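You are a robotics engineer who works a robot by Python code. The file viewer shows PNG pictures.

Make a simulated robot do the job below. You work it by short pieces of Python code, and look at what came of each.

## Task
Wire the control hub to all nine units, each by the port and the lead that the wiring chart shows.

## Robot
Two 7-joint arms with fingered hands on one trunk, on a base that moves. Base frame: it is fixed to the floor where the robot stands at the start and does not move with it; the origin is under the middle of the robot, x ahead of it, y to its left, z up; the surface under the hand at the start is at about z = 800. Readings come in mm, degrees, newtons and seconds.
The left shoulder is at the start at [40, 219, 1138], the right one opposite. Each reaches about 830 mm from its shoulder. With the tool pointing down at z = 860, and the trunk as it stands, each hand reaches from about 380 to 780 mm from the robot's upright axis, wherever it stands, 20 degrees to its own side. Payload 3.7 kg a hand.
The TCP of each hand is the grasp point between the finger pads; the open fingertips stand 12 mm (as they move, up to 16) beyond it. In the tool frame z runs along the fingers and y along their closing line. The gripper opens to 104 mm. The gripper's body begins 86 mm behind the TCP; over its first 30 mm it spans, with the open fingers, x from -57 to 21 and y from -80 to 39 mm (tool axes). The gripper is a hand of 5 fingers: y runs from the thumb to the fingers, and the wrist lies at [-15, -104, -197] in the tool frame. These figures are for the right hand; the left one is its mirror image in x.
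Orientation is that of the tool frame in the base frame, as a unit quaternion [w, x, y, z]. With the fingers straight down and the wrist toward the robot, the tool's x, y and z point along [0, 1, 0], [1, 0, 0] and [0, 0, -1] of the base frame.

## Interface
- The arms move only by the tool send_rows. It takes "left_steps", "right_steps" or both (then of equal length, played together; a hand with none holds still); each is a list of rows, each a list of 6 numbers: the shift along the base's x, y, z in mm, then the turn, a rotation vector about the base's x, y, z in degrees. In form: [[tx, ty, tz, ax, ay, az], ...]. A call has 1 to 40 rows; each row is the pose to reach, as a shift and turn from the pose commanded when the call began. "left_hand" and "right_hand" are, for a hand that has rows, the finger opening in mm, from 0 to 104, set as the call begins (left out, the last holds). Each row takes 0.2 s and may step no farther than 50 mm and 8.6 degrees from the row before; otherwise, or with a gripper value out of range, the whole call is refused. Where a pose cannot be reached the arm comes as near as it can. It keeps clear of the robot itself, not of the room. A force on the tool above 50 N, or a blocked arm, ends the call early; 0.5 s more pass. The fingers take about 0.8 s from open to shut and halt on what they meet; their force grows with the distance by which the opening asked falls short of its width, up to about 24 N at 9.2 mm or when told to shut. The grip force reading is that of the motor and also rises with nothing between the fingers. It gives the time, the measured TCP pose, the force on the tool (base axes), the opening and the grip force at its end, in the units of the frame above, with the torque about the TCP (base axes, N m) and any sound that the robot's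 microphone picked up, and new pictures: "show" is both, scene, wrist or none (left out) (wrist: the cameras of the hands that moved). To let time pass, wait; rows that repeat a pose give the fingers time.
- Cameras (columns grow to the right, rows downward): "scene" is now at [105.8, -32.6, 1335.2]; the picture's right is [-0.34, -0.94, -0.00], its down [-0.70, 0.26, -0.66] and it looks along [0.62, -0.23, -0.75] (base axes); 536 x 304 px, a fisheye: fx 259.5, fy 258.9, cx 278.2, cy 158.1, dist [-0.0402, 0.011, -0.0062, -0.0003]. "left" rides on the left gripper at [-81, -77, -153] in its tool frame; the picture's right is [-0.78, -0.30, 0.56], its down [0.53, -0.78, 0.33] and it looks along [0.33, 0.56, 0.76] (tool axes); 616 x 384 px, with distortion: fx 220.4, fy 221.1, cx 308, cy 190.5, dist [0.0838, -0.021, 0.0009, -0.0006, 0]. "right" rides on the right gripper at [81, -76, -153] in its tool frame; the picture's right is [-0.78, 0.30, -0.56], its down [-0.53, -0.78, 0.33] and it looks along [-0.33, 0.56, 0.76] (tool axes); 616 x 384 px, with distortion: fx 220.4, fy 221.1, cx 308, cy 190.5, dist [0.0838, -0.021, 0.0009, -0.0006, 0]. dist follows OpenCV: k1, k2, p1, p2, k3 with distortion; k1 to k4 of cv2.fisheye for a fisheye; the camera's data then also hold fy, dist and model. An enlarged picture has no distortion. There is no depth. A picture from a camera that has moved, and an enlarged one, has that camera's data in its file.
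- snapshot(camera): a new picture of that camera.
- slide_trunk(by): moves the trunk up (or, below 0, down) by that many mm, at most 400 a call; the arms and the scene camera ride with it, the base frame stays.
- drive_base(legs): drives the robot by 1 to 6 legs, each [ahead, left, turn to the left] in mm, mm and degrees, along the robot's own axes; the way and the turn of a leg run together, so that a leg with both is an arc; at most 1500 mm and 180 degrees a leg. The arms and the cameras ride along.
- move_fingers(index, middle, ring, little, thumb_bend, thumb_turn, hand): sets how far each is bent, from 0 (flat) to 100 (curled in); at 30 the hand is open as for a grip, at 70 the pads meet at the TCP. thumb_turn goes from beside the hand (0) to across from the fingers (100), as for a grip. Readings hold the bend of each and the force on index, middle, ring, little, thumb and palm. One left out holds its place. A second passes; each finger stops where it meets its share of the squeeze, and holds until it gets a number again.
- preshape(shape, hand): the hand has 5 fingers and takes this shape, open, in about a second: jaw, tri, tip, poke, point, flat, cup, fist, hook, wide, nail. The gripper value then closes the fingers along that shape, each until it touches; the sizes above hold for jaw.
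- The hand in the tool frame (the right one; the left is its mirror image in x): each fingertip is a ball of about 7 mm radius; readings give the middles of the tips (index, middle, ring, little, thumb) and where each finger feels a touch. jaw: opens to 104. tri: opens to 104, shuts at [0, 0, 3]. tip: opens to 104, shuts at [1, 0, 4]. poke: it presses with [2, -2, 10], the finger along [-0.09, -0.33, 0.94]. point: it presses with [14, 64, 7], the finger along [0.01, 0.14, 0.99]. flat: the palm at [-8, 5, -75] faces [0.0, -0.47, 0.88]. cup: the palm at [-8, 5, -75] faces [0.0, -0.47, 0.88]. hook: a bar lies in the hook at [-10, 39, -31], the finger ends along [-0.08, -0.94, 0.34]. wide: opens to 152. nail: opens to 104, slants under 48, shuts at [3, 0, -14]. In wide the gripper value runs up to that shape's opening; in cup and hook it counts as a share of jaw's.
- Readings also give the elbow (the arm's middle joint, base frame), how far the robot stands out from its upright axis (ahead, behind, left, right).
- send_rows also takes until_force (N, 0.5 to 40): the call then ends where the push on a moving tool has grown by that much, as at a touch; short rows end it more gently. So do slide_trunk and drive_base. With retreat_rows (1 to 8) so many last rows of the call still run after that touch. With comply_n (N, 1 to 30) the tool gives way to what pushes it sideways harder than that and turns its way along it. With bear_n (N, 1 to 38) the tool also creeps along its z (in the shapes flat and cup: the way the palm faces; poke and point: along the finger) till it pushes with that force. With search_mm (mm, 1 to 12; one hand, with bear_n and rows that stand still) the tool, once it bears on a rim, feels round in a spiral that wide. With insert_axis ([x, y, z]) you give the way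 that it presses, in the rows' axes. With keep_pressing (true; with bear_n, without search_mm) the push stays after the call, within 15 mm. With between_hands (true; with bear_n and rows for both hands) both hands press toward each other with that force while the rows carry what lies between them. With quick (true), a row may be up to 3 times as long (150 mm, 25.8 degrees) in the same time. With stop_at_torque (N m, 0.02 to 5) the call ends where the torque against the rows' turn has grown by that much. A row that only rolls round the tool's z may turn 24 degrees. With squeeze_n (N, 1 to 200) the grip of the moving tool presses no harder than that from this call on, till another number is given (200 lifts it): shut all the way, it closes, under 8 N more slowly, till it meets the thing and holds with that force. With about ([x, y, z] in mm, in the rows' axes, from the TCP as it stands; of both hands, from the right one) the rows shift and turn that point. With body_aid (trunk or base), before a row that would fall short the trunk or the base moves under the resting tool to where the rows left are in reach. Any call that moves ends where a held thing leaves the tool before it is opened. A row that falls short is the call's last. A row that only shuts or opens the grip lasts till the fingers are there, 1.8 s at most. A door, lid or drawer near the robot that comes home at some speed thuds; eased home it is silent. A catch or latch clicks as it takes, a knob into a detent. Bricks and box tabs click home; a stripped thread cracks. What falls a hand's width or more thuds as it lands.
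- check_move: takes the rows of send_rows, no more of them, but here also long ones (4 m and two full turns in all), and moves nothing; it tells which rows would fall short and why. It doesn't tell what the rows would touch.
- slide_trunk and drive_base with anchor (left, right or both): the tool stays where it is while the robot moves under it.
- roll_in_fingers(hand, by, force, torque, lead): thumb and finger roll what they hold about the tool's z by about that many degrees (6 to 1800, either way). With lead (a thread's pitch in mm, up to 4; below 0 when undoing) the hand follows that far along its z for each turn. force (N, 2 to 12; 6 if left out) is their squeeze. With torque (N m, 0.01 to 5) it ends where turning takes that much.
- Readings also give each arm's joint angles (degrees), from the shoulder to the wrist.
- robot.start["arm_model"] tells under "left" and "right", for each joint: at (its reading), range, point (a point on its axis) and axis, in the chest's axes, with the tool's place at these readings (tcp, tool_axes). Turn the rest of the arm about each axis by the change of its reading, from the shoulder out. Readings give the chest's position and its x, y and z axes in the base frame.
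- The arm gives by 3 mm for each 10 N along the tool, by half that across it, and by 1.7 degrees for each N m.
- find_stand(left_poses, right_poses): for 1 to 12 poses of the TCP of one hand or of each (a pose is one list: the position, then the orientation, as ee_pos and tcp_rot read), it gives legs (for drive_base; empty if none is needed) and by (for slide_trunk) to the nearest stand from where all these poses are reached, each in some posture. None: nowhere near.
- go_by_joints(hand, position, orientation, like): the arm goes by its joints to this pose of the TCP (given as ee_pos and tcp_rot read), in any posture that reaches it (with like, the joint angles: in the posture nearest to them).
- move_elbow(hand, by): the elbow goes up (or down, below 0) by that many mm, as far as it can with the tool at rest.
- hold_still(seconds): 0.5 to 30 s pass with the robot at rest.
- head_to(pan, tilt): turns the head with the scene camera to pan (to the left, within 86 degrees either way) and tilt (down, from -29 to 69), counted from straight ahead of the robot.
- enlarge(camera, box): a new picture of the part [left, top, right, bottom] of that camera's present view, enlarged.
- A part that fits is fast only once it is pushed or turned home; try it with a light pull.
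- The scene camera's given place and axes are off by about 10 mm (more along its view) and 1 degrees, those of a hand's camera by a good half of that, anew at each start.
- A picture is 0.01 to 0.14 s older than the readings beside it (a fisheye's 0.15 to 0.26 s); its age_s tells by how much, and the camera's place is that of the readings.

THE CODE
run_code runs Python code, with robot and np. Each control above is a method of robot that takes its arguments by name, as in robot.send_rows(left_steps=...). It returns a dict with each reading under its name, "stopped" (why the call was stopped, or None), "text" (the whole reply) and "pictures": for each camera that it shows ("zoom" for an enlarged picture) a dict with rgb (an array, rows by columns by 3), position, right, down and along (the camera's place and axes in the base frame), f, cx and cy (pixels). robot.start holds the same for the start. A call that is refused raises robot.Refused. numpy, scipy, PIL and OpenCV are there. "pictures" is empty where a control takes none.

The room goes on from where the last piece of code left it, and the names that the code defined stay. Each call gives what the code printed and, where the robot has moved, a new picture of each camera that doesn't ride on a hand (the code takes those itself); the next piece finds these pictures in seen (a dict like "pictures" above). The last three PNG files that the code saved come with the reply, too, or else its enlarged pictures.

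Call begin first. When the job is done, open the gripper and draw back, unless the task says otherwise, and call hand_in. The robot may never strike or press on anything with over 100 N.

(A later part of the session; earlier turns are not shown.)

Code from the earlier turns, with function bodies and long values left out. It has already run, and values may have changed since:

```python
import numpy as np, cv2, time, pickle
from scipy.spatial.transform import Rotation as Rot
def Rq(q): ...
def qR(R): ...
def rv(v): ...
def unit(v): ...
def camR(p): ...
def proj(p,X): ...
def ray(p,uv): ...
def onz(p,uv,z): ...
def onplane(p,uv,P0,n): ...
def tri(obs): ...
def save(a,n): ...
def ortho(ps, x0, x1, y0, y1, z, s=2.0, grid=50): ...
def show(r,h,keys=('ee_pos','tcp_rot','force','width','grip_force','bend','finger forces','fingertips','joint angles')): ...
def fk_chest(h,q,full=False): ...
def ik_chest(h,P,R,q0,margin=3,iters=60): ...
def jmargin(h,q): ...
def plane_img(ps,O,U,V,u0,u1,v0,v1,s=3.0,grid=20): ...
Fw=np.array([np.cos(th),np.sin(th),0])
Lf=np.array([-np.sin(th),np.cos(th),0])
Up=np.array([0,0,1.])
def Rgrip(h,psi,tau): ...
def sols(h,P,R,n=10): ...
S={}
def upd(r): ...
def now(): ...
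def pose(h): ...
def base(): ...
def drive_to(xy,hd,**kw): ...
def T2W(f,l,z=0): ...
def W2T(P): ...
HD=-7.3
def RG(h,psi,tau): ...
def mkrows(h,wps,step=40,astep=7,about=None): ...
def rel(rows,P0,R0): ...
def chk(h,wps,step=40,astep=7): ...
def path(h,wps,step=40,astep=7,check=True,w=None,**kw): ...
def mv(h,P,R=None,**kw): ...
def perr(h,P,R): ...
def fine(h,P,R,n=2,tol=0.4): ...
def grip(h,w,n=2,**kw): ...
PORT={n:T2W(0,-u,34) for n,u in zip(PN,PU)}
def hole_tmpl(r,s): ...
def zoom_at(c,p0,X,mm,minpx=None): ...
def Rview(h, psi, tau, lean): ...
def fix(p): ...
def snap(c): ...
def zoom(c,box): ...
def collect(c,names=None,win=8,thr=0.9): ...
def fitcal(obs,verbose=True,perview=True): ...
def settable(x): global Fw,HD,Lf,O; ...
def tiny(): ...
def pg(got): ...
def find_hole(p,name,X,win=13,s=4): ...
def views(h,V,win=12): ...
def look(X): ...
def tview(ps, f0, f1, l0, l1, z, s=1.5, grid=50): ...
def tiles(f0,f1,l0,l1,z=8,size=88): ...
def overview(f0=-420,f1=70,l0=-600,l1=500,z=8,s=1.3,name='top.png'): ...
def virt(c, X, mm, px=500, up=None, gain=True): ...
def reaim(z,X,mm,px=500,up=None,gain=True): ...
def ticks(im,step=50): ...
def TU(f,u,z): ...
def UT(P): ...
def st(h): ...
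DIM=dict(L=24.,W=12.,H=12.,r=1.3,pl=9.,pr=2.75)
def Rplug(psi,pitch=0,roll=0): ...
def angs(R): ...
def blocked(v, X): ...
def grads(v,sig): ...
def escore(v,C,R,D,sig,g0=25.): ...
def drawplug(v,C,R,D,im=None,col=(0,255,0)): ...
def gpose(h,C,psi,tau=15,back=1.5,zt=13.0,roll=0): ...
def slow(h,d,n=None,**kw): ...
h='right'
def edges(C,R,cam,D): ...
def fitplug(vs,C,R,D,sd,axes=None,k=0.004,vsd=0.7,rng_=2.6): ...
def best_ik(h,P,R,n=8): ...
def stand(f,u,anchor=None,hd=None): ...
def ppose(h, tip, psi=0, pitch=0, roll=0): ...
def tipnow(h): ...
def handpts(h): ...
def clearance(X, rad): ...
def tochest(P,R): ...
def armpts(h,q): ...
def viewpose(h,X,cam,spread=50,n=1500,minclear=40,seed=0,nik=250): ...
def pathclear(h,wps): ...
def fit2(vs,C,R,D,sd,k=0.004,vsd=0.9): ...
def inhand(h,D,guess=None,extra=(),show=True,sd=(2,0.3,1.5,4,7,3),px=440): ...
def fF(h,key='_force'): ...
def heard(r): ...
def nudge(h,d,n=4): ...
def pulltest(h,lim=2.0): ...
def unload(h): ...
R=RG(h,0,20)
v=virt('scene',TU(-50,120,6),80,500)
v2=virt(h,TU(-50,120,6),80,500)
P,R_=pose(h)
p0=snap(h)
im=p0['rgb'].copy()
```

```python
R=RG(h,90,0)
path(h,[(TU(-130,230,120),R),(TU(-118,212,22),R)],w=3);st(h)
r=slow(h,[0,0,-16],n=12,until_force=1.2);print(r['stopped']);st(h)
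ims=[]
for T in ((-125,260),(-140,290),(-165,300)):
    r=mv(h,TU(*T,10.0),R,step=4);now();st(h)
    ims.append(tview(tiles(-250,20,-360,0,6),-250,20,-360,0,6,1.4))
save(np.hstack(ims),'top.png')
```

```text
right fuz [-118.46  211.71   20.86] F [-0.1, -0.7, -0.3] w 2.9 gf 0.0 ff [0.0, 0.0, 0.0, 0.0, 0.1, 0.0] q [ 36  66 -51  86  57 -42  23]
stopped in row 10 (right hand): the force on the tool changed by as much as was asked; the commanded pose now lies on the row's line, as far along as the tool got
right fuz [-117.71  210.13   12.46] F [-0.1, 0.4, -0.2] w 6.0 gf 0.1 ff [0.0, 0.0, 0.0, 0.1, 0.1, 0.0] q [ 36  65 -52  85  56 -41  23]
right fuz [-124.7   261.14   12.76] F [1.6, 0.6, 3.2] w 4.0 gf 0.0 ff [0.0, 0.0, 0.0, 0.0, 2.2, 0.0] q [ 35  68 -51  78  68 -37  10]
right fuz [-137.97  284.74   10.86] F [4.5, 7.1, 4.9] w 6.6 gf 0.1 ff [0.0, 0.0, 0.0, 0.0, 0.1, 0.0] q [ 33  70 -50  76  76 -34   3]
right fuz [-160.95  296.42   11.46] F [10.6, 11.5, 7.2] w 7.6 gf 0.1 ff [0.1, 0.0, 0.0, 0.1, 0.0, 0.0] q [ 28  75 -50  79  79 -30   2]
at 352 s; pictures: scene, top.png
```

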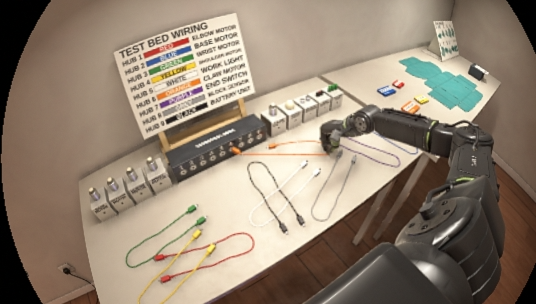

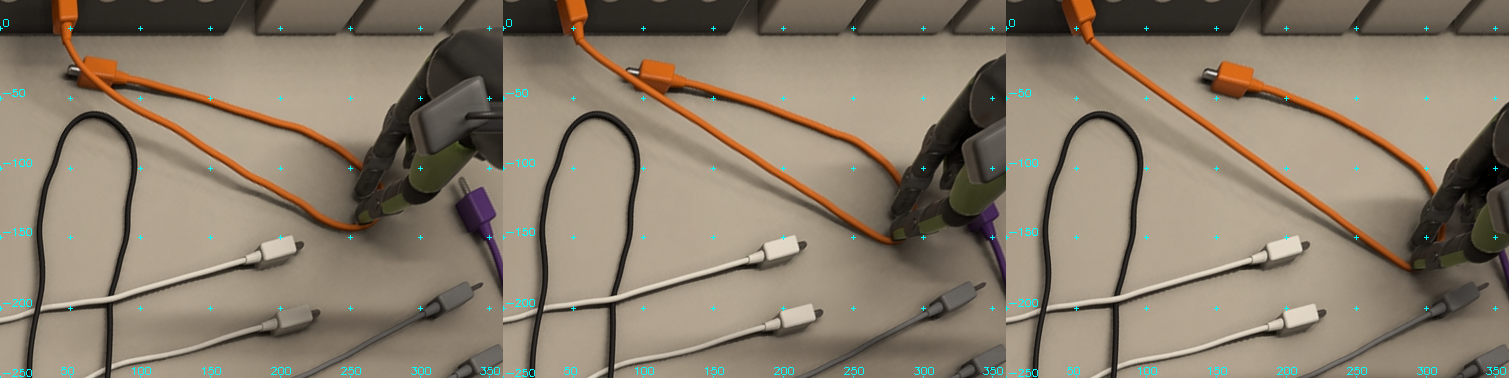

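```python
d=unit(TU(-35,34,0)-TU(-165,300,0))
r=slow(h,d*16+Up*1.5,n=8);print(fF(h),heard(r));st(h)
r=slow(h,d*6+Up*8,n=8);print(fF(h),heard(r))
r=slow(h,d*10+Up*30,n=8,until_force=3);print(r['stopped'],fF(h),heard(r))
mv(h,TU(-200,400,200),RG(h,70,10),until_force=4);now();st(h)
Z=overview(-250,40,-400,30,6,2)
```

```text
[ 4.6 -6.   7.8] []
right fuz [-157.71  287.36   14.16] F [5.2, 5.5, 7.8] w 6.8 gf 0.1 ff [0.0, 0.0, 0.1, 0.1, 0.1, 0.1] q [ 29  74 -50  81  74 -32   6]
[ 0.4  0.3 -0.2] []
None [-0.8  0.6  0.6] []
right fuz [-200.31  400.92  200.16] F [-1.0, -0.4, -0.2] w 3.6 gf 0.1 ff [0.0, 0.1, 0.1, 0.0, 0.0, 0.1] q [ 34  95 -41  78 102 -46   5]
at 368 s; pictures: scene, top.png
```

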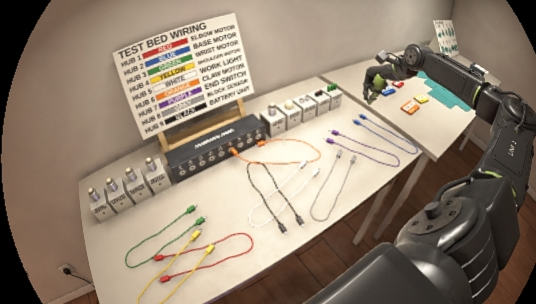

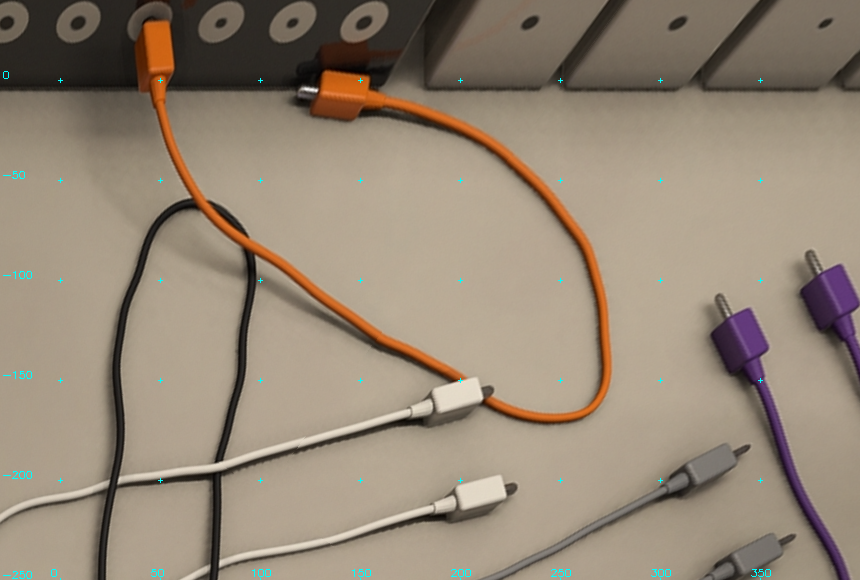

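```python
R=RG(h,20,20)
path(h,[(TU(-150,150,140),RG(h,30,20)),(TU(-85,62,80),R)],w=30);now();st(h)
X=PORT['h6']-Fw*12
v2=virt(h,X,28,440)
C,Rp,sc=fitplug([v2],X-Fw*1,Rplug(0),DIM,[2,.5,.5,4,4,4]);print(UT(C),angs(Rp),sc)
pR=snap(h);vv=virt(h,TU(-60,55,25),60,440)
save(np.hstack([drawplug(v2,C,Rp,DIM),ticks(vv['rgb']),ticks(reaim(Z[0],TU(-60,55,25),60,440)['rgb'])]),'v.png')
vs_=reaim(Z[0],TU(-60,55,25),60,440)
```

```text
right fuz [-84.84  61.54  78.26] F [-0.4, 0.5, 0.2] w 30.4 gf 0.0 ff [0.0, 0.1, 0.0, 0.0, 0.0, 0.0] q [ 44  40 -52 100  16 -98 116]
[-16.11  35.72  35.23] [ 5.05 -4.52  8.6 ] [0.45]
at 371 s; pictures: scene, v.png
```

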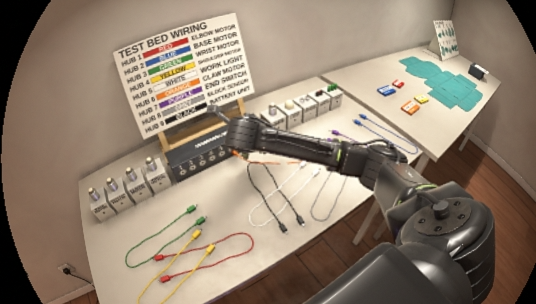

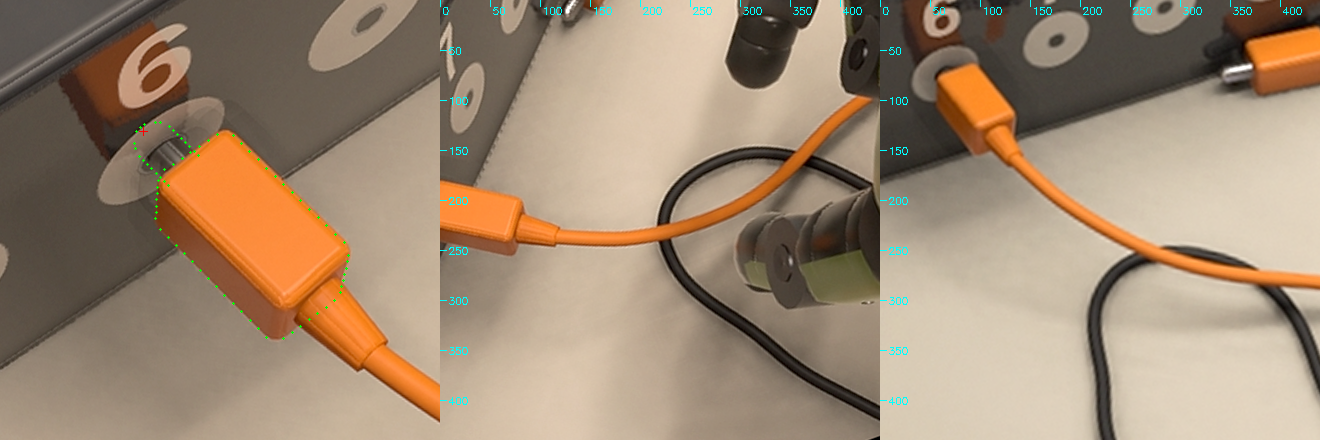

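```python
def curve3(v1,pts1,v2,pts2):
    pts2=np.array(pts2,float);dense=np.vstack([np.linspace(a,b,30) for a,b in zip(pts2[:-1],pts2[1:])]);out=[]
    for q in pts1:
        c=[tri([(v1,q),(v2,d)]) for d in dense];k=np.argmin([a[1][0] for a in c]);out.append(np.r_[UT(c[k][0]),c[k][1][0]])
    return np.array(out)
print(curve3(vv,[(120,237),(170,238),(220,233),(270,218),(320,190),(370,142)],vs_,[(140,163),(170,190),(200,215),(260,253),(320,271),(380,278),(440,281)]))
def ppinch(h,B,psi=0,tau=22,roll=0):
    R=rv(Rplug(psi)[:,0]*roll)@RG(h,psi,tau);return np.array(B)-R[:,2]*3.5,R
P,R=ppinch(h,TU(-19,35,35.5),0,20)
mv(h,P-R[:,2]*30,R,step=15,w=24);mv(h,P,R,step=5,until_force=3);print(fine(h,P,R,tol=0.8));st(h)
r=grip(h,0,n=5,squeeze_n=24);st(h);print(unload(h))
r=upd(robot.send_rows(right_steps=[[0]*6]*12,bear_n=10,insert_axis=Fw.tolist()));print(r['stopped'],UT(pose(h)[0]),fF(h),heard(r));tiny()
```

```text
[[-38.03  40.1   32.28   0.87]
 [-51.2   41.86  36.82   0.03]
 [-62.02  49.59  30.13   0.06]
 [-72.61  61.41  21.18   0.01]
 [-83.19  75.64  17.83   0.1 ]
 [-92.6   96.33  14.88   0.05]]
(array([ 0.81, -2.84, -0.07]), array([-0.06,  0.19,  0.13]))
right fuz [-21.28  32.25  38.86] F [0.3, 1.5, -0.4] w 21.6 gf 0.1 ff [0.0, 0.0, 0.0, 0.0, 0.0, 0.0] q [ 52  19 -54  67   8 -99 128]
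right fuz [-19.3   34.06  37.86] F [-1.5, -0.9, 0.3] w 6.7 gf 24.2 ff [22.9, 0.0, 0.0, 0.0, 21.8, 0.0] q [ 52  19 -54  67   8 -99 128]
[-0.3  0.8  0.1]
None [-18.36  34.38  38.66] [-12.3   1.3   0.8] []
at 381 s; pictures: scene, t.png
```

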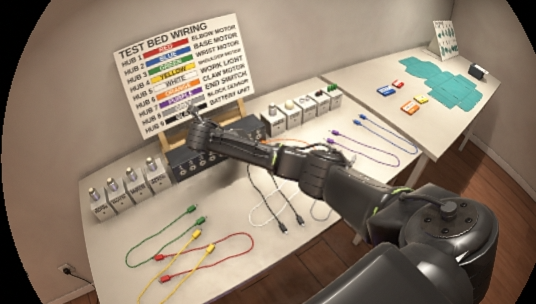

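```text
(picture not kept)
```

```python
print(S[h+'_fingertips'])
F=unload(h);print(F);st(h)
v2=virt(h,X,28,440)
r=grip(h,20,n=3);P,R=pose(h);slow(h,-R[:,2]*30,n=6);mv(h,pose(h)[0]-Fw*45+Up*10,R,step=15);now()
v3=virt(h,X,28,440)
C,Rp,sc=fitplug([v3],X-Fw*2,Rplug(0),DIM,[2,.5,.5,4,4,4]);print(UT(C),angs(Rp),sc)
save(np.hstack([v2['rgb'],drawplug(v3,C,Rp,DIM)]),'v.png')
```

```text
[[1.4, 13.5, 4.4], [-8.6, -2.6, -59.4], [-24.8, -3.3, -66.0], [-36.9, -5.6, -71.2], [-0.5, -7.8, 2.0]]
[-2.8  0.2 -0.2]
right fuz [-20.27  33.36  38.76] F [-2.2, 1.6, 0.3] w 6.6 gf 23.8 ff [22.6, 0.0, 0.0, 0.1, 22.5, 0.1] q [ 52  19 -54  66   7 -99 128]
[-15.31  34.97  35.36] [2.54 3.77 8.04] [0.59]
at 390 s; pictures: scene, v.png
```

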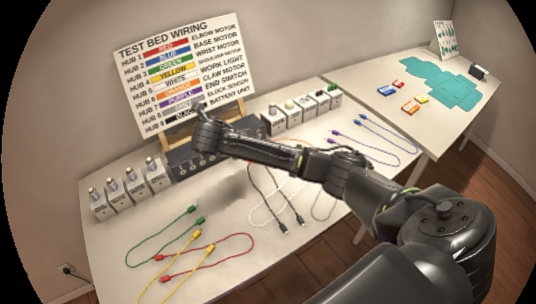

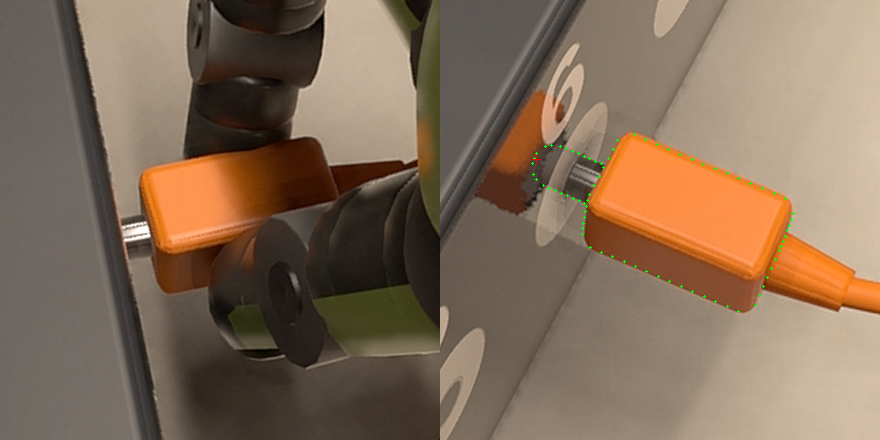

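```python
now();P0=UT(pose(h)[0]);cum=np.zeros(3)
for d in [(0,1,0),(0,1,0),(0,1,0),(0,1,0),(0,-1,0),(0,-1,0),(0,-1,0),(0,-1,0),(0,0,1),(0,0,1),(0,0,1),(0,0,-3),(2,0,0),(-2,0,0),(0,0,0)]:
    d=np.array(d,float);cum+=d
    slow(h,Fw*d[0]-Lf*d[1]+Up*d[2],n=1);a=UT(pose(h)[0])-P0-cum;now();b=UT(pose(h)[0])-P0-cum
    print(cum,a,b)
```

```text
[0. 1. 0.] [ 1.5  -0.04 -0.2 ] [ 1.41  0.07 -0.3 ]
[0. 2. 0.] [0.72 0.24 0.  ] [0.92 0.22 0.2 ]
[0. 3. 0.] [0.77 0.74 0.9 ] [0.67 0.75 0.8 ]
[0. 4. 0.] [ 0.73 -0.65  0.4 ] [ 0.72 -0.75  0.3 ]
[0. 3. 0.] [0.72 0.25 0.3 ] [0.72 0.25 0.3 ]
[0. 2. 0.] [-0.02 -0.19 -0.5 ] [-0.01  0.01 -0.5 ]
[0. 1. 0.] [-0.01  1.01 -0.5 ] [ 0.16 -0.41  0.2 ]
[0. 0. 0.] [-0.04  0.61  0.4 ] [-0.16  0.42  0.2 ]
[0. 0. 1.] [ 0.56 -0.46 -0.5 ] [ 0.55 -0.56 -0.4 ]
[0. 0. 2.] [ 1.14  0.39 -0.3 ] [ 1.23  0.28 -0.3 ]
[0. 0. 3.] [ 0.98  0.81 -1.2 ] [ 0.89  0.92 -1.2 ]
[0. 0. 0.] [0.93 0.31 0.6 ] [0.92 0.11 0.5 ]
[2. 0. 0.] [ 0.25  0.38 -0.9 ] [ 0.04  0.3  -0.8 ]
[0. 0. 0.] [0.45 1.56 0.7 ] [0.47 1.76 0.6 ]
[0. 0. 0.] [0.86 1.62 0.6 ] [0.85 1.52 0.7 ]
at 405 s; pictures: scene
```

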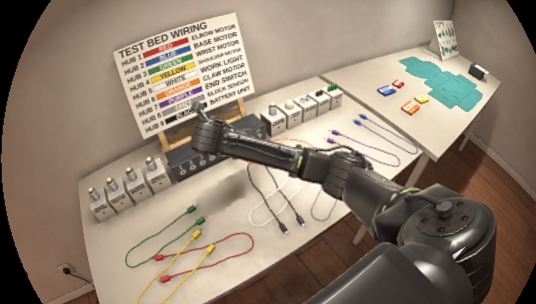

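```python
lib19=r'''
EST={}
def sync(h=None):
    for k in ([h] if h else ['left','right']): EST[k]=[*pose(k),1.0]
def est(h):
    P,R=pose(h)
    if h not in EST or np.linalg.norm(EST[h][0]-P)>6 or np.linalg.norm(Rot.from_matrix(EST[h][1]@R.T).as_rotvec())>0.05: sync(h)
    return EST[h][0].copy(),EST[h][1].copy()
def send(h,rows,w=None,**kw):
    P0,R0=est(h);a={h+'_steps':[[float(v) for v in r] for r in rows]}
    if w is not None: a[h+'_hand']=w
    r=upd(robot.send_rows(**a,**kw));Pm,Rm=pose(h)
    if r['stopped'] or 'bear_n' in kw or 'comply_n' in kw: sync(h);return r
    l=np.array(rows[-1],float);P=P0+l[:3];R=rv(l[3:])@R0
    var=EST[h][2]+(np.linalg.norm(l[:3])/70)**2+(np.linalg.norm(l[3:])/15)**2
    if np.linalg.norm(l)>0.2 and np.linalg.norm(S[h+'_force'])<2.5:
        var+=0.05;g=var/(var+1);var*=1-g
        P=P+g*(Pm-P);R=Rot.from_rotvec(g*Rot.from_matrix(Rm@R.T).as_rotvec()).as_matrix()@R
    EST[h]=[P,R,var];return r
def mkrows(h,wps,step=40,astep=7):
    P0,R0=est(h);rows=[];Pp,Rp=P0,R0
    for P,R in wps:
        P=np.array(P,float);R=Rp if R is None else R
        dr=Rot.from_matrix(R@Rp.T).as_rotvec()
        n=int(max(1,np.ceil(np.linalg.norm(P-Pp)/step),np.ceil(np.degrees(np.linalg.norm(dr))/astep)))
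        for i in range(1,n+1): rows.append((Pp+(P-Pp)*i/n,Rot.from_rotvec(dr*i/n).as_matrix()@Rp))
        Pp,Rp=P,R
    return rows,P0,R0
def path(h,wps,step=40,astep=7,check=True,w=None,**kw):
    if check:
        t=chk(h,wps,step,astep)
        if not t.startswith('every row'): raise RuntimeError(t)
    rows,P0,R0=mkrows(h,wps,step,astep)
    while rows:
        part,rows=rows[:40],rows[40:]
        r=send(h,rel(part,P0,R0),w,**kw);P0,R0=part[-1]
        if r['stopped']: print('STOPPED',r['stopped'][:110],fF(h));break
    return r
def slow(h,d,n=None,**kw):
    d=np.array(d,float);n=n or int(max(1,np.ceil(np.linalg.norm(d)/3)))
    return send(h,[np.r_[d*(i+1)/n,0,0,0] for i in range(n)],**kw)
def grip(h,w,n=2,**kw): return send(h,[[0]*6]*n,w,**kw)
def nudge(h,d,n=4):
    r=send(h,[np.r_[d,0,0,0]]*n);return r,fF(h,'_mean force')
def fine(h,P,R,n=2,tol=0.4):
    for i in range(n):
        p,r=est(h)
        if np.linalg.norm(P-p)<tol: break
        mv(h,P,R,check=False)
    return np.array(P)-est(h)[0]
def stand(f,u,anchor=None,hd=None):
    kw={} if anchor is None else dict(anchor=anchor)
    r=drive_to(TU(f,u,0),HD if hd is None else hd,**kw);sync();print('base',UT(np.r_[base()[:2],800])[:2],round(base()[2]-HD,1));return r
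'''
open('lib19.py','w').write(lib19); exec(lib19)
sync()
P,R=ppinch(h,TU(-18,34.3,35.3),0,20)
mv(h,P-R[:,2]*30,R,step=15,w=24);mv(h,P-R[:,2]*15,R,step=5);mv(h,P,R,step=5);print(fine(h,P,R));st(h)
r=grip(h,0,n=5,squeeze_n=24);st(h);print(S[h+'_fingertips'][0],S[h+'_fingertips'][4])
r=send(h,[[0]*6]*5,bear_n=15,search_mm=1.5,insert_axis=Fw.tolist());print(r['stopped'],UT(pose(h)[0]),fF(h),heard(r),[l for l in r['text'].split('\n') if 'first touch' in l])
v2=virt(h,X,28,440);save(v2['rgb'],'v.png')
```

```text
[ 0.06 -0.22  0.14]
right fuz [-19.44  33.68  38.16] F [-0.3, 0.4, 0.3] w 23.1 gf 0.1 ff [0.0, 0.1, 0.0, 0.1, 0.1, 0.0] q [ 51  19 -53  67   7 -99 127]
right fuz [-20.25  34.66  39.06] F [-1.0, -1.9, -0.7] w 6.6 gf 24.0 ff [22.9, 0.0, 0.1, 0.0, 21.6, 0.0] q [ 51  19 -53  67   7 -99 127]
[0.9, 10.3, 4.2] [-0.3, -11.6, 3.3]
None [-17.    34.95  38.86] [-1.4 -2.2 -3.6] [] ['the right tool went since the first touch: [2.4, -1.2, 1.4]']
at 427 s; pictures: scene, v.png
```

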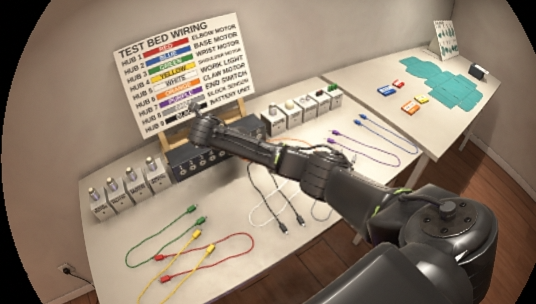

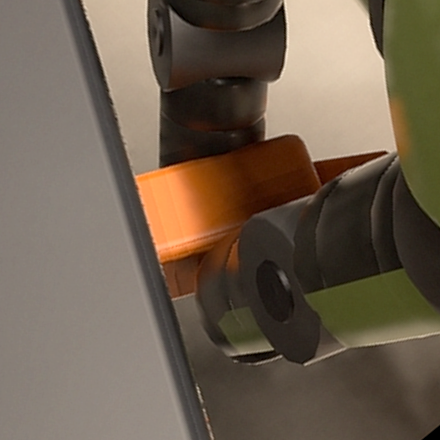

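```python
print(unload(h))
r=send(h,[[0]*6]*8,bear_n=14,insert_axis=Fw.tolist());print(r['stopped'],UT(pose(h)[0]),fF(h),heard(r))
ok=pulltest(h,2.5);print(ok)
r=send(h,[[0]*6]*6,bear_n=8,insert_axis=Fw.tolist());print(r['stopped'],UT(pose(h)[0]),fF(h),heard(r))
print(unload(h))
r=grip(h,20,n=3);print(heard(r));P,R=pose(h);slow(h,-R[:,2]*30,n=6);mv(h,pose(h)[0]-Fw*45+Up*10,R,step=15);now()
v3=virt(h,X,28,440)
C,Rp,sc=fitplug([v3],X,Rplug(0),DIM,[2,.5,.5,4,4,4]);print(UT(C),angs(Rp),sc)
save(drawplug(v3,C,Rp,DIM),'v.png')
```

```text
[ 1.  -0.4  0. ]
None [-13.31  35.69  38.76] [-14.3   1.2   1.5] []
pull [(-13.6, -12.1), (-14.5, -11.4), (-15.0, -9.3), (-14.2, -7.9), (-16.3, -5.3), (-16.6, -3.0), (-16.5, -1.7), (-16.7, -0.2), (-15.4, 1.6), (-15.5, 2.4)]
False
None [-15.1   34.86  38.76] [-8.5  0.8  2.3] []
[-1.7  0.4 -1.5]
[]
[-11.54  34.39  34.78] [ 2.99 -0.03  8.76] [0.44]
at 453 s; pictures: scene, v.png
```

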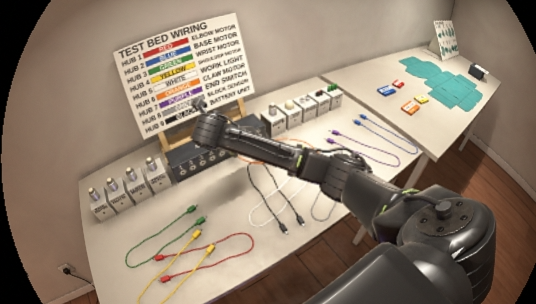

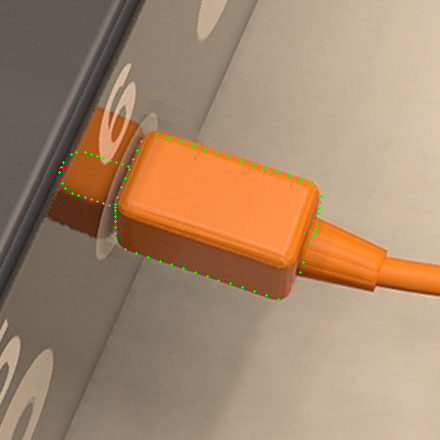

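```python
R=RG(h,30,8)
mv(h,TU(-60,46,70),R,w=36,step=15);now()
vv=virt(h,TU(-60,46,28),45,440)
mv(h,TU(-60,46,19),R,step=5,until_force=2);st(h)
v2=virt(h,TU(-60,46,28),45,440)
save(np.hstack([vv['rgb'],v2['rgb']]),'v.png')
```

```text
right fuz [-62.15  46.98  18.46] F [0.8, -0.4, 0.3] w 35.6 gf 0.1 ff [0.0, 0.1, 0.2, 0.0, 0.0, 0.0] q [ 45  31 -54  82  14 -91 100]
at 457 s; pictures: scene, v.png
```

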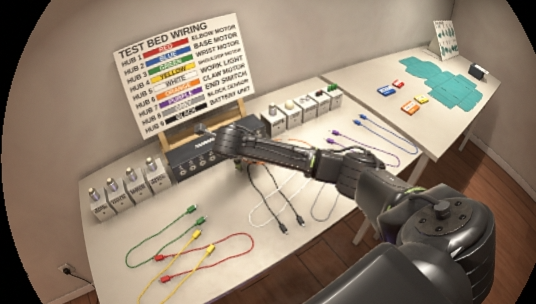

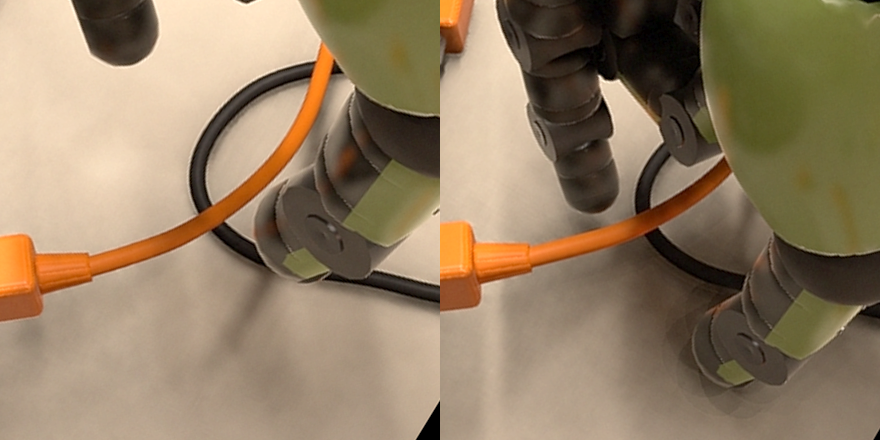

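```python
grip(h,12,n=2);r=grip(h,0,n=4,squeeze_n=3);st(h)
v1=virt(h,pose(h)[0],45,440)
r=mv(h,TU(-110,90,55),RG(h,35,8),step=6,until_force=2);st(h)
v2=virt(h,pose(h)[0],45,440)
save(np.hstack([v1['rgb'],v2['rgb']]),'v.png')
```

```text
right fuz [-61.9   47.45  18.46] F [-0.2, 0.4, -0.2] w 0.2 gf 2.6 ff [0.0, 0.0, 0.1, 0.0, 0.0, 0.1] q [ 45  31 -54  82  14 -91 100]
STOPPED stopped in row 3 (right hand): the force on the tool changed by as much as was asked; the commanded pose now l [-0.8  0.3  0. ]
right fuz [-66.44  51.41  24.26] F [-0.8, -0.2, 0.0] w 0.2 gf 2.9 ff [0.0, 0.1, 0.0, 0.0, 0.1, 0.1] q [ 45  32 -53  85  15 -91  99]
at 462 s; pictures: scene, v.png
```

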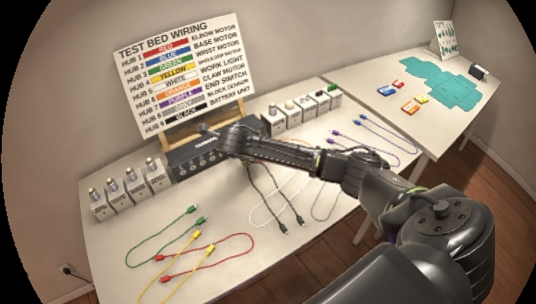

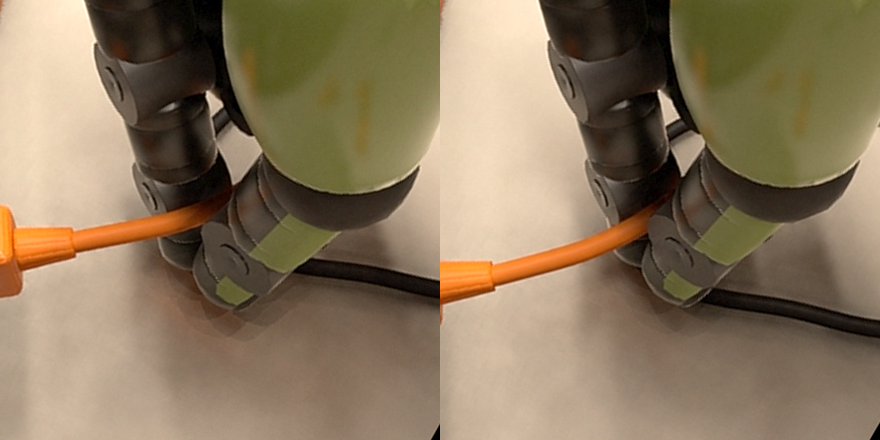

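```python
ims=[]
for T,psi in (((-110,100,50),40),((-165,230,50),55),((-230,290,50),55)):
    r=mv(h,TU(*T),RG(h,psi,8),step=6,until_force=3.5);st(h)
    look(TU(-150,170,0))
    ims.append(tview(tiles(-330,20,-370,0,6),-330,20,-370,0,6,1.3))
    if r['stopped']: break
save(np.hstack(ims),'top.png')
```

```text
STOPPED stopped in row 2 (right hand): the force on the tool changed by as much as was asked; the commanded pose now l [ 2.1 -0.4 -0.7]
right fuz [-68.4   51.91  23.96] F [2.1, 0.2, -0.7] w 0.2 gf 3.1 ff [0.0, 0.1, 0.1, 0.1, 0.0, 0.0] q [ 44  33 -53  86  15 -91  99]
at 464 s; pictures: scene, top.png
```

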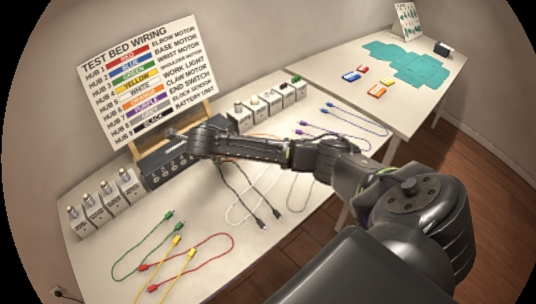

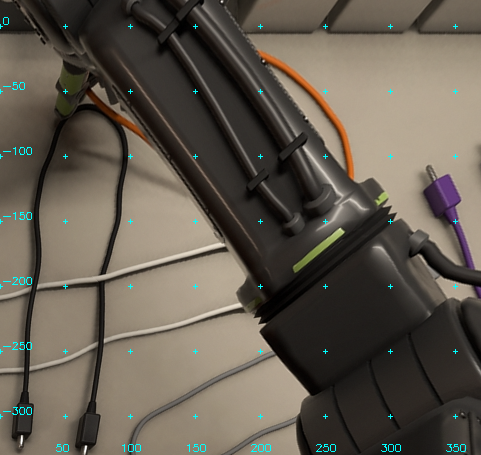

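```python
r=upd(robot.hold_still(seconds=1.5));print(fF(h),S[h+'_fingertips'],S[h+'_finger forces'],S.get(h+'_touch'))
print([l for l in r['text'].split('\n') if 'touch' in l])
v1=virt(h,pose(h)[0],45,500);v2=virt('scene',pose(h)[0]+Up*10,60,500)
save(np.hstack([v1['rgb'],v2['rgb']]),'v.png')
```

```text
[ 2.5 -0.8 -0.2] [[1.9, 1.6, 3.2], [-9.0, -3.6, -52.6], [-25.4, -5.7, -60.3], [-35.7, -6.5, -67.0], [0.5, -7.9, 5.4]] [0.0, 0.1, 0.1, 0.0, 0.0, 0.0] [[1.1, 6.3, 4.1], None, None, None, [-0.1, -7.2, 3.3]]
[]
at 465 s; pictures: scene, v.png
```

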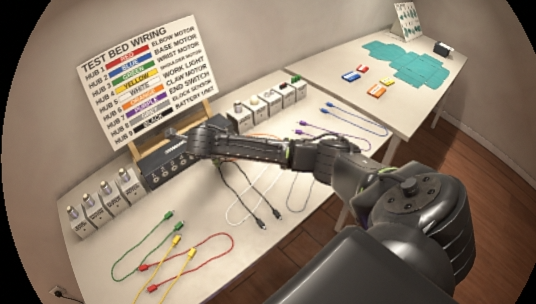

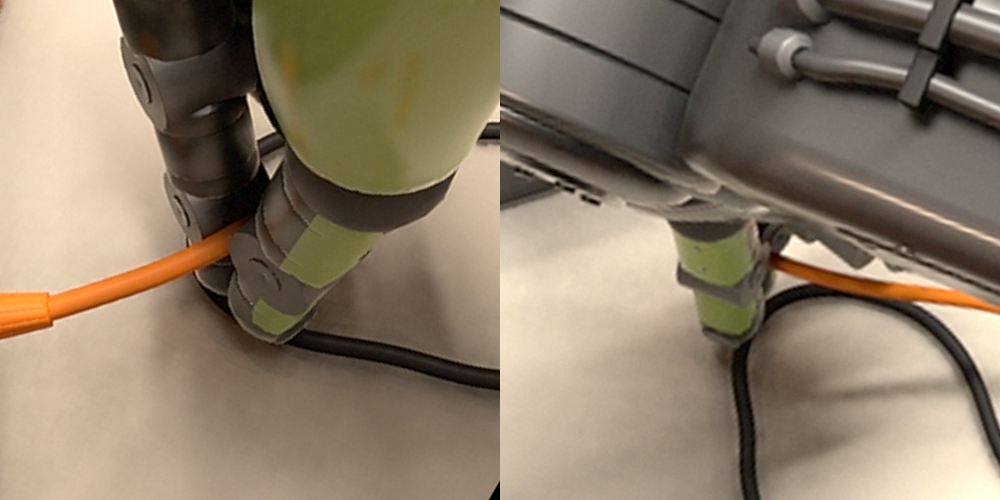

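```python
slow(h,Fw*3-Up*3,n=2)
grip(h,8,n=3);grip(h,1.5,n=4,squeeze_n=24);print(S[h+'_fingertips'][0],S[h+'_fingertips'][4],S[h+'_width'],fF(h))
r=mv(h,TU(-110,100,45),RG(h,40,8),step=6,until_force=3.5);st(h)
v1=virt(h,pose(h)[0],60,500);save(v1['rgb'],'v.png')
```

```text
[1.5, 2.9, 4.1] [-1.3, -3.0, 3.4] 0.1 [-0.3 -0.6 -0.1]
STOPPED stopped in row 3 (right hand): the force on the tool changed by as much as was asked; the commanded pose now l [ 0.9 -1.2  0.7]
right fuz [-66.    54.89  23.96] F [1.0, 1.1, 0.7] w 0.1 gf 24.0 ff [0.1, 0.0, 0.0, 0.0, 0.0, 0.0] q [ 44  33 -53  85  15 -90  98]
at 471 s; pictures: scene, v.png
```

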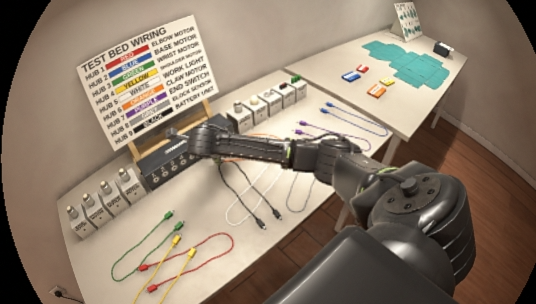

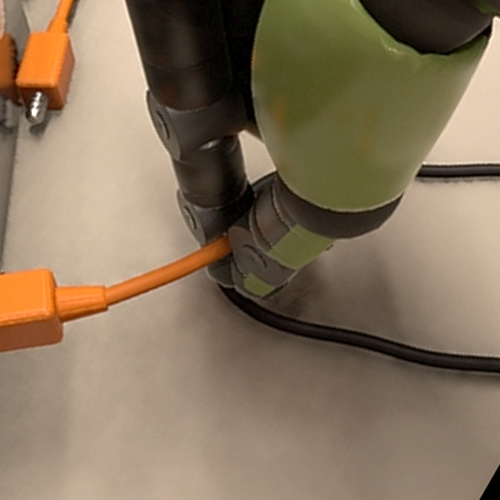

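```python
mv(h,TU(-62,48,20),RG(h,30,8),step=3)
grip(h,9,n=3);grip(h,3,n=4);print(S[h+'_fingertips'][0],S[h+'_fingertips'][4],S[h+'_width'],S[h+'_grip_force'],fF(h))
v0=virt(h,pose(h)[0],60,440)
r=mv(h,TU(-110,100,45),RG(h,40,8),step=6,until_force=3.5);st(h)
v1=virt(h,pose(h)[0],60,440);save(np.hstack([v0['rgb'],v1['rgb']]),'v.png')
```

```text
[1.5, 9.3, 4.0] [0.1, -9.7, 3.1] 2.4 0.1 [ 0.5 -0.1 -0.3]
STOPPED stopped in row 13 (right hand): the force on the tool changed by as much as was asked; the commanded pose now  [ 1.7 -1.5  0.3]
right fuz [-104.08   93.05   41.66] F [1.8, 1.3, 0.3] w 4.2 gf 6.4 ff [0.0, 0.0, 0.0, 0.1, 0.1, 0.0] q [ 39  45 -49  98  20 -87  93]
at 478 s; pictures: scene, v.png
```

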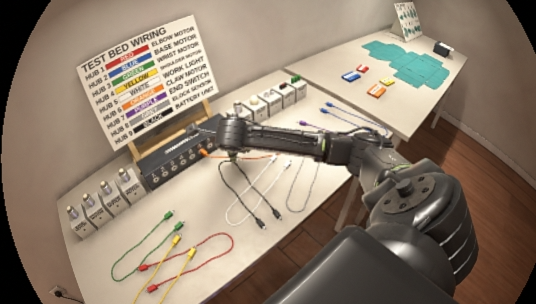

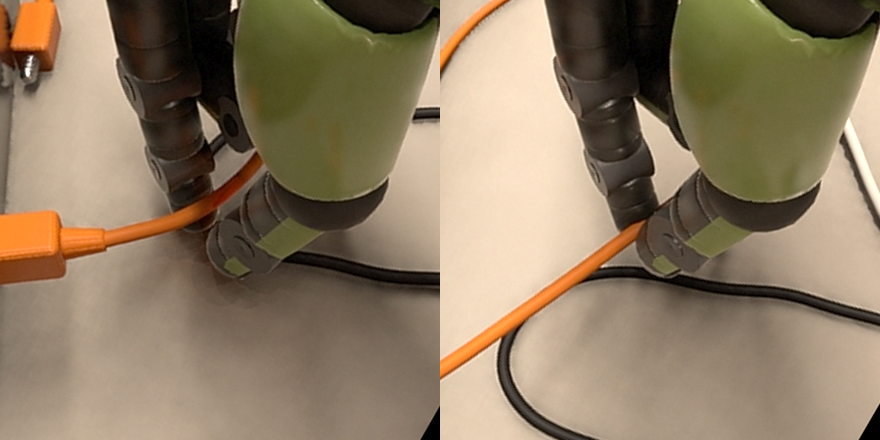

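```python
def RR(h,psi,tau,roll): return rv(Rplug(psi)[:,0]*roll)@RG(h,psi,tau)
Rh=RR(h,15,8,75)
wps=[(TU(-97,80,52),RG(h,35,8)),(TU(-97,78,56),Rh)]
rest=[(TU(-165,200,58),Rh),(TU(-230,280,58),Rh),(TU(-290,290,58),Rh)]
print(chk(h,wps+rest),pathclear(h,wps+rest))
r=path(h,wps,step=6,astep=4,until_force=4);st(h)
v0=virt(h,pose(h)[0],60,440)
grip(h,12,n=3);st(h)
v1=virt(h,pose(h)[0],60,440);save(np.hstack([v0['rgb'],v1['rgb']]),'v.png')
```

```text
every row is in reach (8, 500)
right fuz [-96.3   80.14  54.96] F [-0.9, -0.2, 0.0] w 0.0 gf 0.4 ff [0.1, 0.1, 0.1, 0.0, 0.0, 0.1] q [ 50  33 -21  38  73 -98  70]
right fuz [-96.44  79.75  54.96] F [-0.1, -0.1, 0.1] w 9.1 gf 0.0 ff [0.0, 0.0, 0.0, 0.0, 0.0, 0.1] q [ 50  33 -21  38  73 -98  70]
at 485 s; pictures: scene, v.png
```

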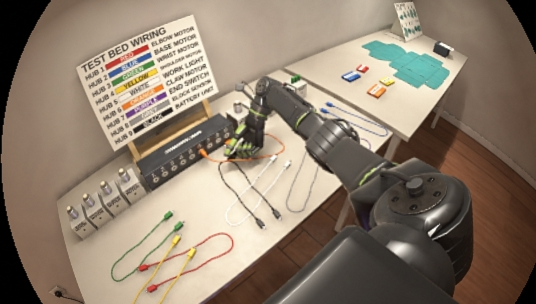

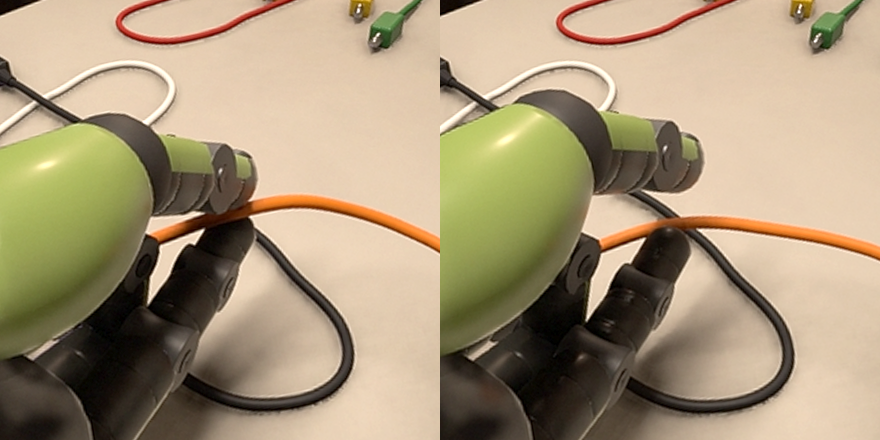

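```python
Rh=RR(h,10,8,82)
pts=[(-140,60,62),(-220,65,62),(-290,85,62)]
print(chk(h,[(TU(*T),Rh) for T in pts]+[(TU(-330,100,62),Rh)]))
ims=[]
for T in pts[:2]:
    r=mv(h,TU(*T),Rh,step=6,until_force=3.5);st(h)
    ims.append(virt(h,pose(h)[0],70,440)['rgb'])
    if r['stopped']: break
look(TU(-150,150,0))
ims.append(cv2.resize(tview(tiles(-350,20,-370,0,6),-350,20,-370,0,6,1.3),(440,440)))
save(np.hstack(ims),'v.png')
```

```text
every row is in reach
right fuz [-142.04   60.28   62.56] F [-1.0, 0.6, 0.0] w 9.1 gf 0.0 ff [0.0, 0.0, 0.0, 0.1, 0.0, 0.0] q [ 33  37 -14  60  84 -98  83]
right fuz [-220.47   65.8    60.66] F [-0.4, 0.0, 0.7] w 9.1 gf 0.1 ff [0.1, 0.0, 0.0, 0.1, 0.0, 0.1] q [ 14  44  -5  81  90 -95  89]
at 492 s; pictures: scene, v.png
```

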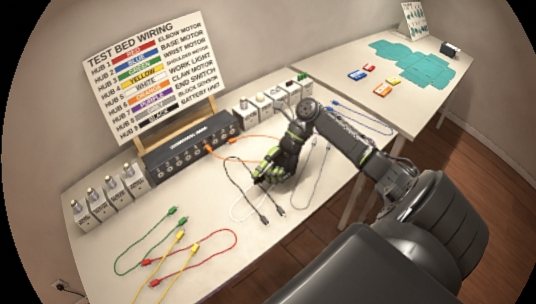

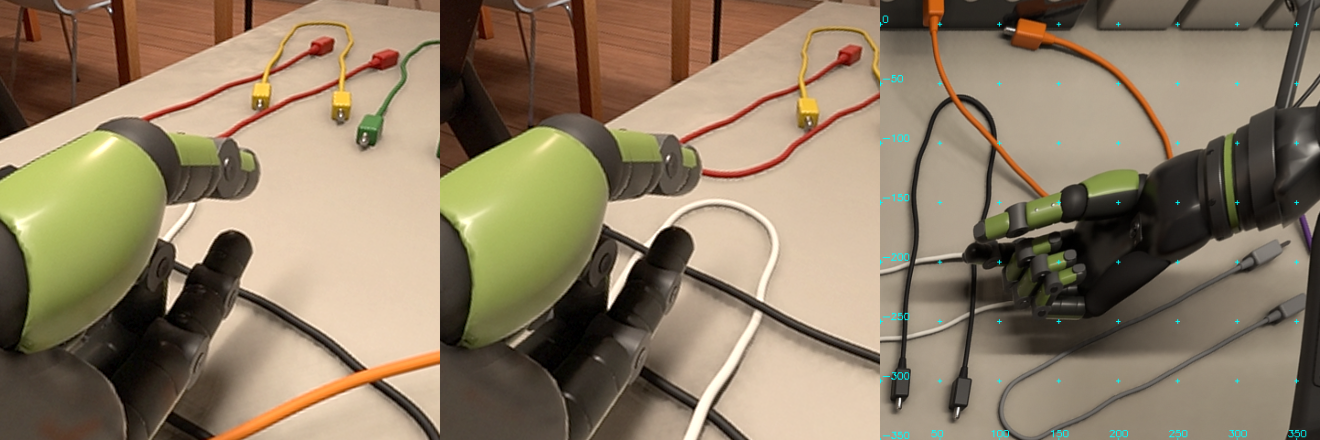

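```python
path(h,[(TU(-220,100,130),Rh),(TU(-220,400,220),RG(h,60,10))],w=20);now()
look(TU(-120,170,0))
Z=overview(-230,30,-350,0,3,2.5)
```

```text
at 498 s; pictures: scene, top.png
```

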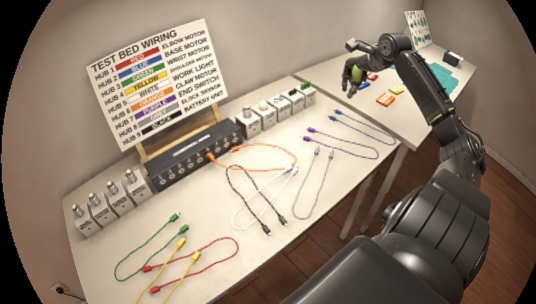

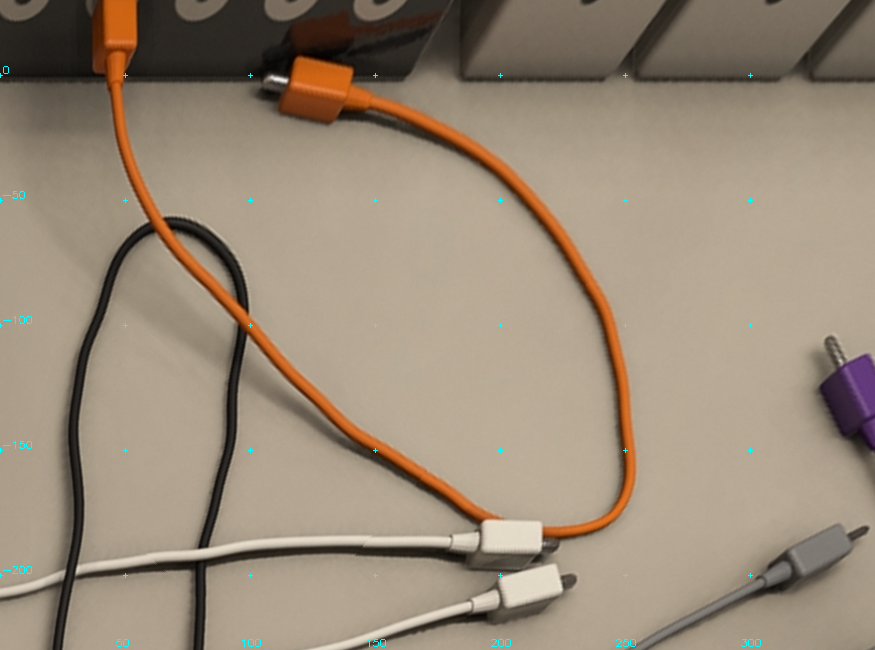

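```python
P,R=ppinch(h,TU(-48,208,9),40,8)
wps=[(P+Up*100-Fw*40,R),(P+Up*25,R)];print(chk(h,wps),pathclear(h,wps))
path(h,wps,w=20);mv(h,P+Up*4,R,step=6);now();st(h)
r=slow(h,[0,0,-8],n=10,until_force=2.5);print(r['stopped']);st(h)
v0=virt(h,TU(-48,208,3),35,440)
r=grip(h,0,n=5,squeeze_n=24);st(h)
r=slow(h,-Fw*8+Up*20,n=6,until_force=4);st(h)
v1=virt(h,pose(h)[0],70,440);save(np.hstack([v0['rgb'],v1['rgb']]),'v.png')
```

```text
every row is in reach (14, 617)
right fuz [-47.59 208.93  16.06] F [0.0, 0.6, -0.4] w 15.6 gf 0.0 ff [0.0, 0.0, 0.1, 0.0, 0.1, 0.0] q [ 34  38 -26  73  16 -70  66]
stopped in row 8 (right hand): the force on the tool changed by as much as was asked; the commanded pose now lies on the row's line, as far along as the tool got
right fuz [-48.1  210.99  12.36] F [-1.1, 1.1, 0.2] w 20.1 gf 0.1 ff [0.3, 0.1, 0.0, 0.0, 0.1, 0.1] q [ 34  38 -26  73  15 -70  66]
right fuz [-46.85 208.35  12.26] F [-0.3, -0.8, 0.5] w 0.3 gf 24.4 ff [0.0, 0.1, 0.0, 0.1, 0.0, 0.0] q [ 34  38 -26  72  15 -70  66]
right fuz [-54.75 209.72  32.46] F [0.6, 0.6, 0.2] w 0.3 gf 24.2 ff [0.1, 0.1, 0.0, 0.1, 0.0, 0.0] q [ 33  40 -25  78  17 -73  66]
at 509 s; pictures: scene, v.png
```

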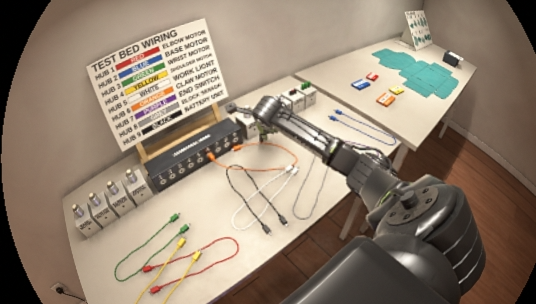

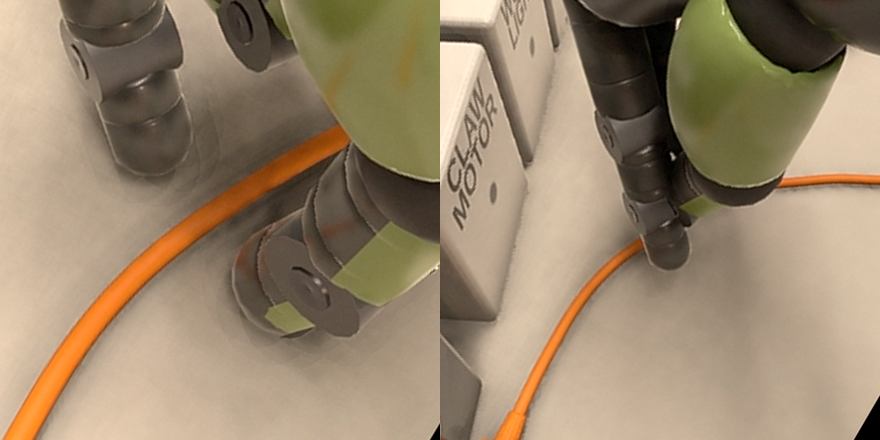

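```python
grip(h,24,n=2)
P,R=ppinch(h,TU(-14,34.2,36),0,22)
wps=[(TU(-90,180,90),RG(h,20,15)),(P-R[:,2]*60,R)];print(chk(h,wps),pathclear(h,wps))
path(h,wps,step=25);mv(h,P-R[:,2]*25,R,step=10);mv(h,P-R[:,2]*12,R,step=5);mv(h,P,R,step=4);print(fine(h,P,R));st(h)
r=grip(h,0,n=5,squeeze_n=24);st(h);print(unload(h))
for i in range(8):
    r,F=nudge(h,-Fw*2,n=3);print(UT(pose(h)[0]),F,heard(r))
    if F[0]>22: break
ims=inhand(h,DIM,guess=(R.T@(Fw*2)+[0,0,4.3],R.T@Rplug(0,0,8)))
```

```text
every row is in reach (24, 424)
[ 0.02 -0.26 -0.26]
right fuz [-15.45  33.39  40.06] F [-0.5, -0.6, -0.1] w 22.4 gf 0.0 ff [0.0, 0.0, 0.0, 0.0, 0.1, 0.0] q [ 43  10 -32  67 -14 -97 116]
right fuz [-15.44  34.49  38.26] F [0.0, -0.4, -0.6] w 5.9 gf 23.8 ff [23.5, 0.0, 0.0, 0.0, 22.6, 0.0] q [ 43  10 -32  67 -14 -97 116]
[-0.8  0.6 -0. ]
[-15.85  34.43  38.36] [ 2.3  1.1 -0.2] []
[-16.49  33.99  38.76] [ 5.4  0.4 -0. ] []
[-18.47  33.28  40.36] [ 7.8  0.1 -0. ] []
[-24.7   34.29  38.66] [ 2.   0.4 -0.2] ['heard: pop']
[-25.41  33.25  38.56] [ 0.1 -0.1  0.1] []
[-27.54  34.06  39.56] [ 0.  -0.1  0.2] []
[-29.34  33.13  39.76] [-0.4 -0.1  0.3] []
[-31.11  34.51  38.76] [-0.   0.4  0.5] []
in hand: pinch in plug axes [-2.56 -0.01 -0.23] angles [-4.53  0.75  7.89] (prior [-0.27  0.17  4.38] ) pin tip [-5.37 35.81 37.47] [0.71] []
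at 526 s; pictures: scene, v.png
```

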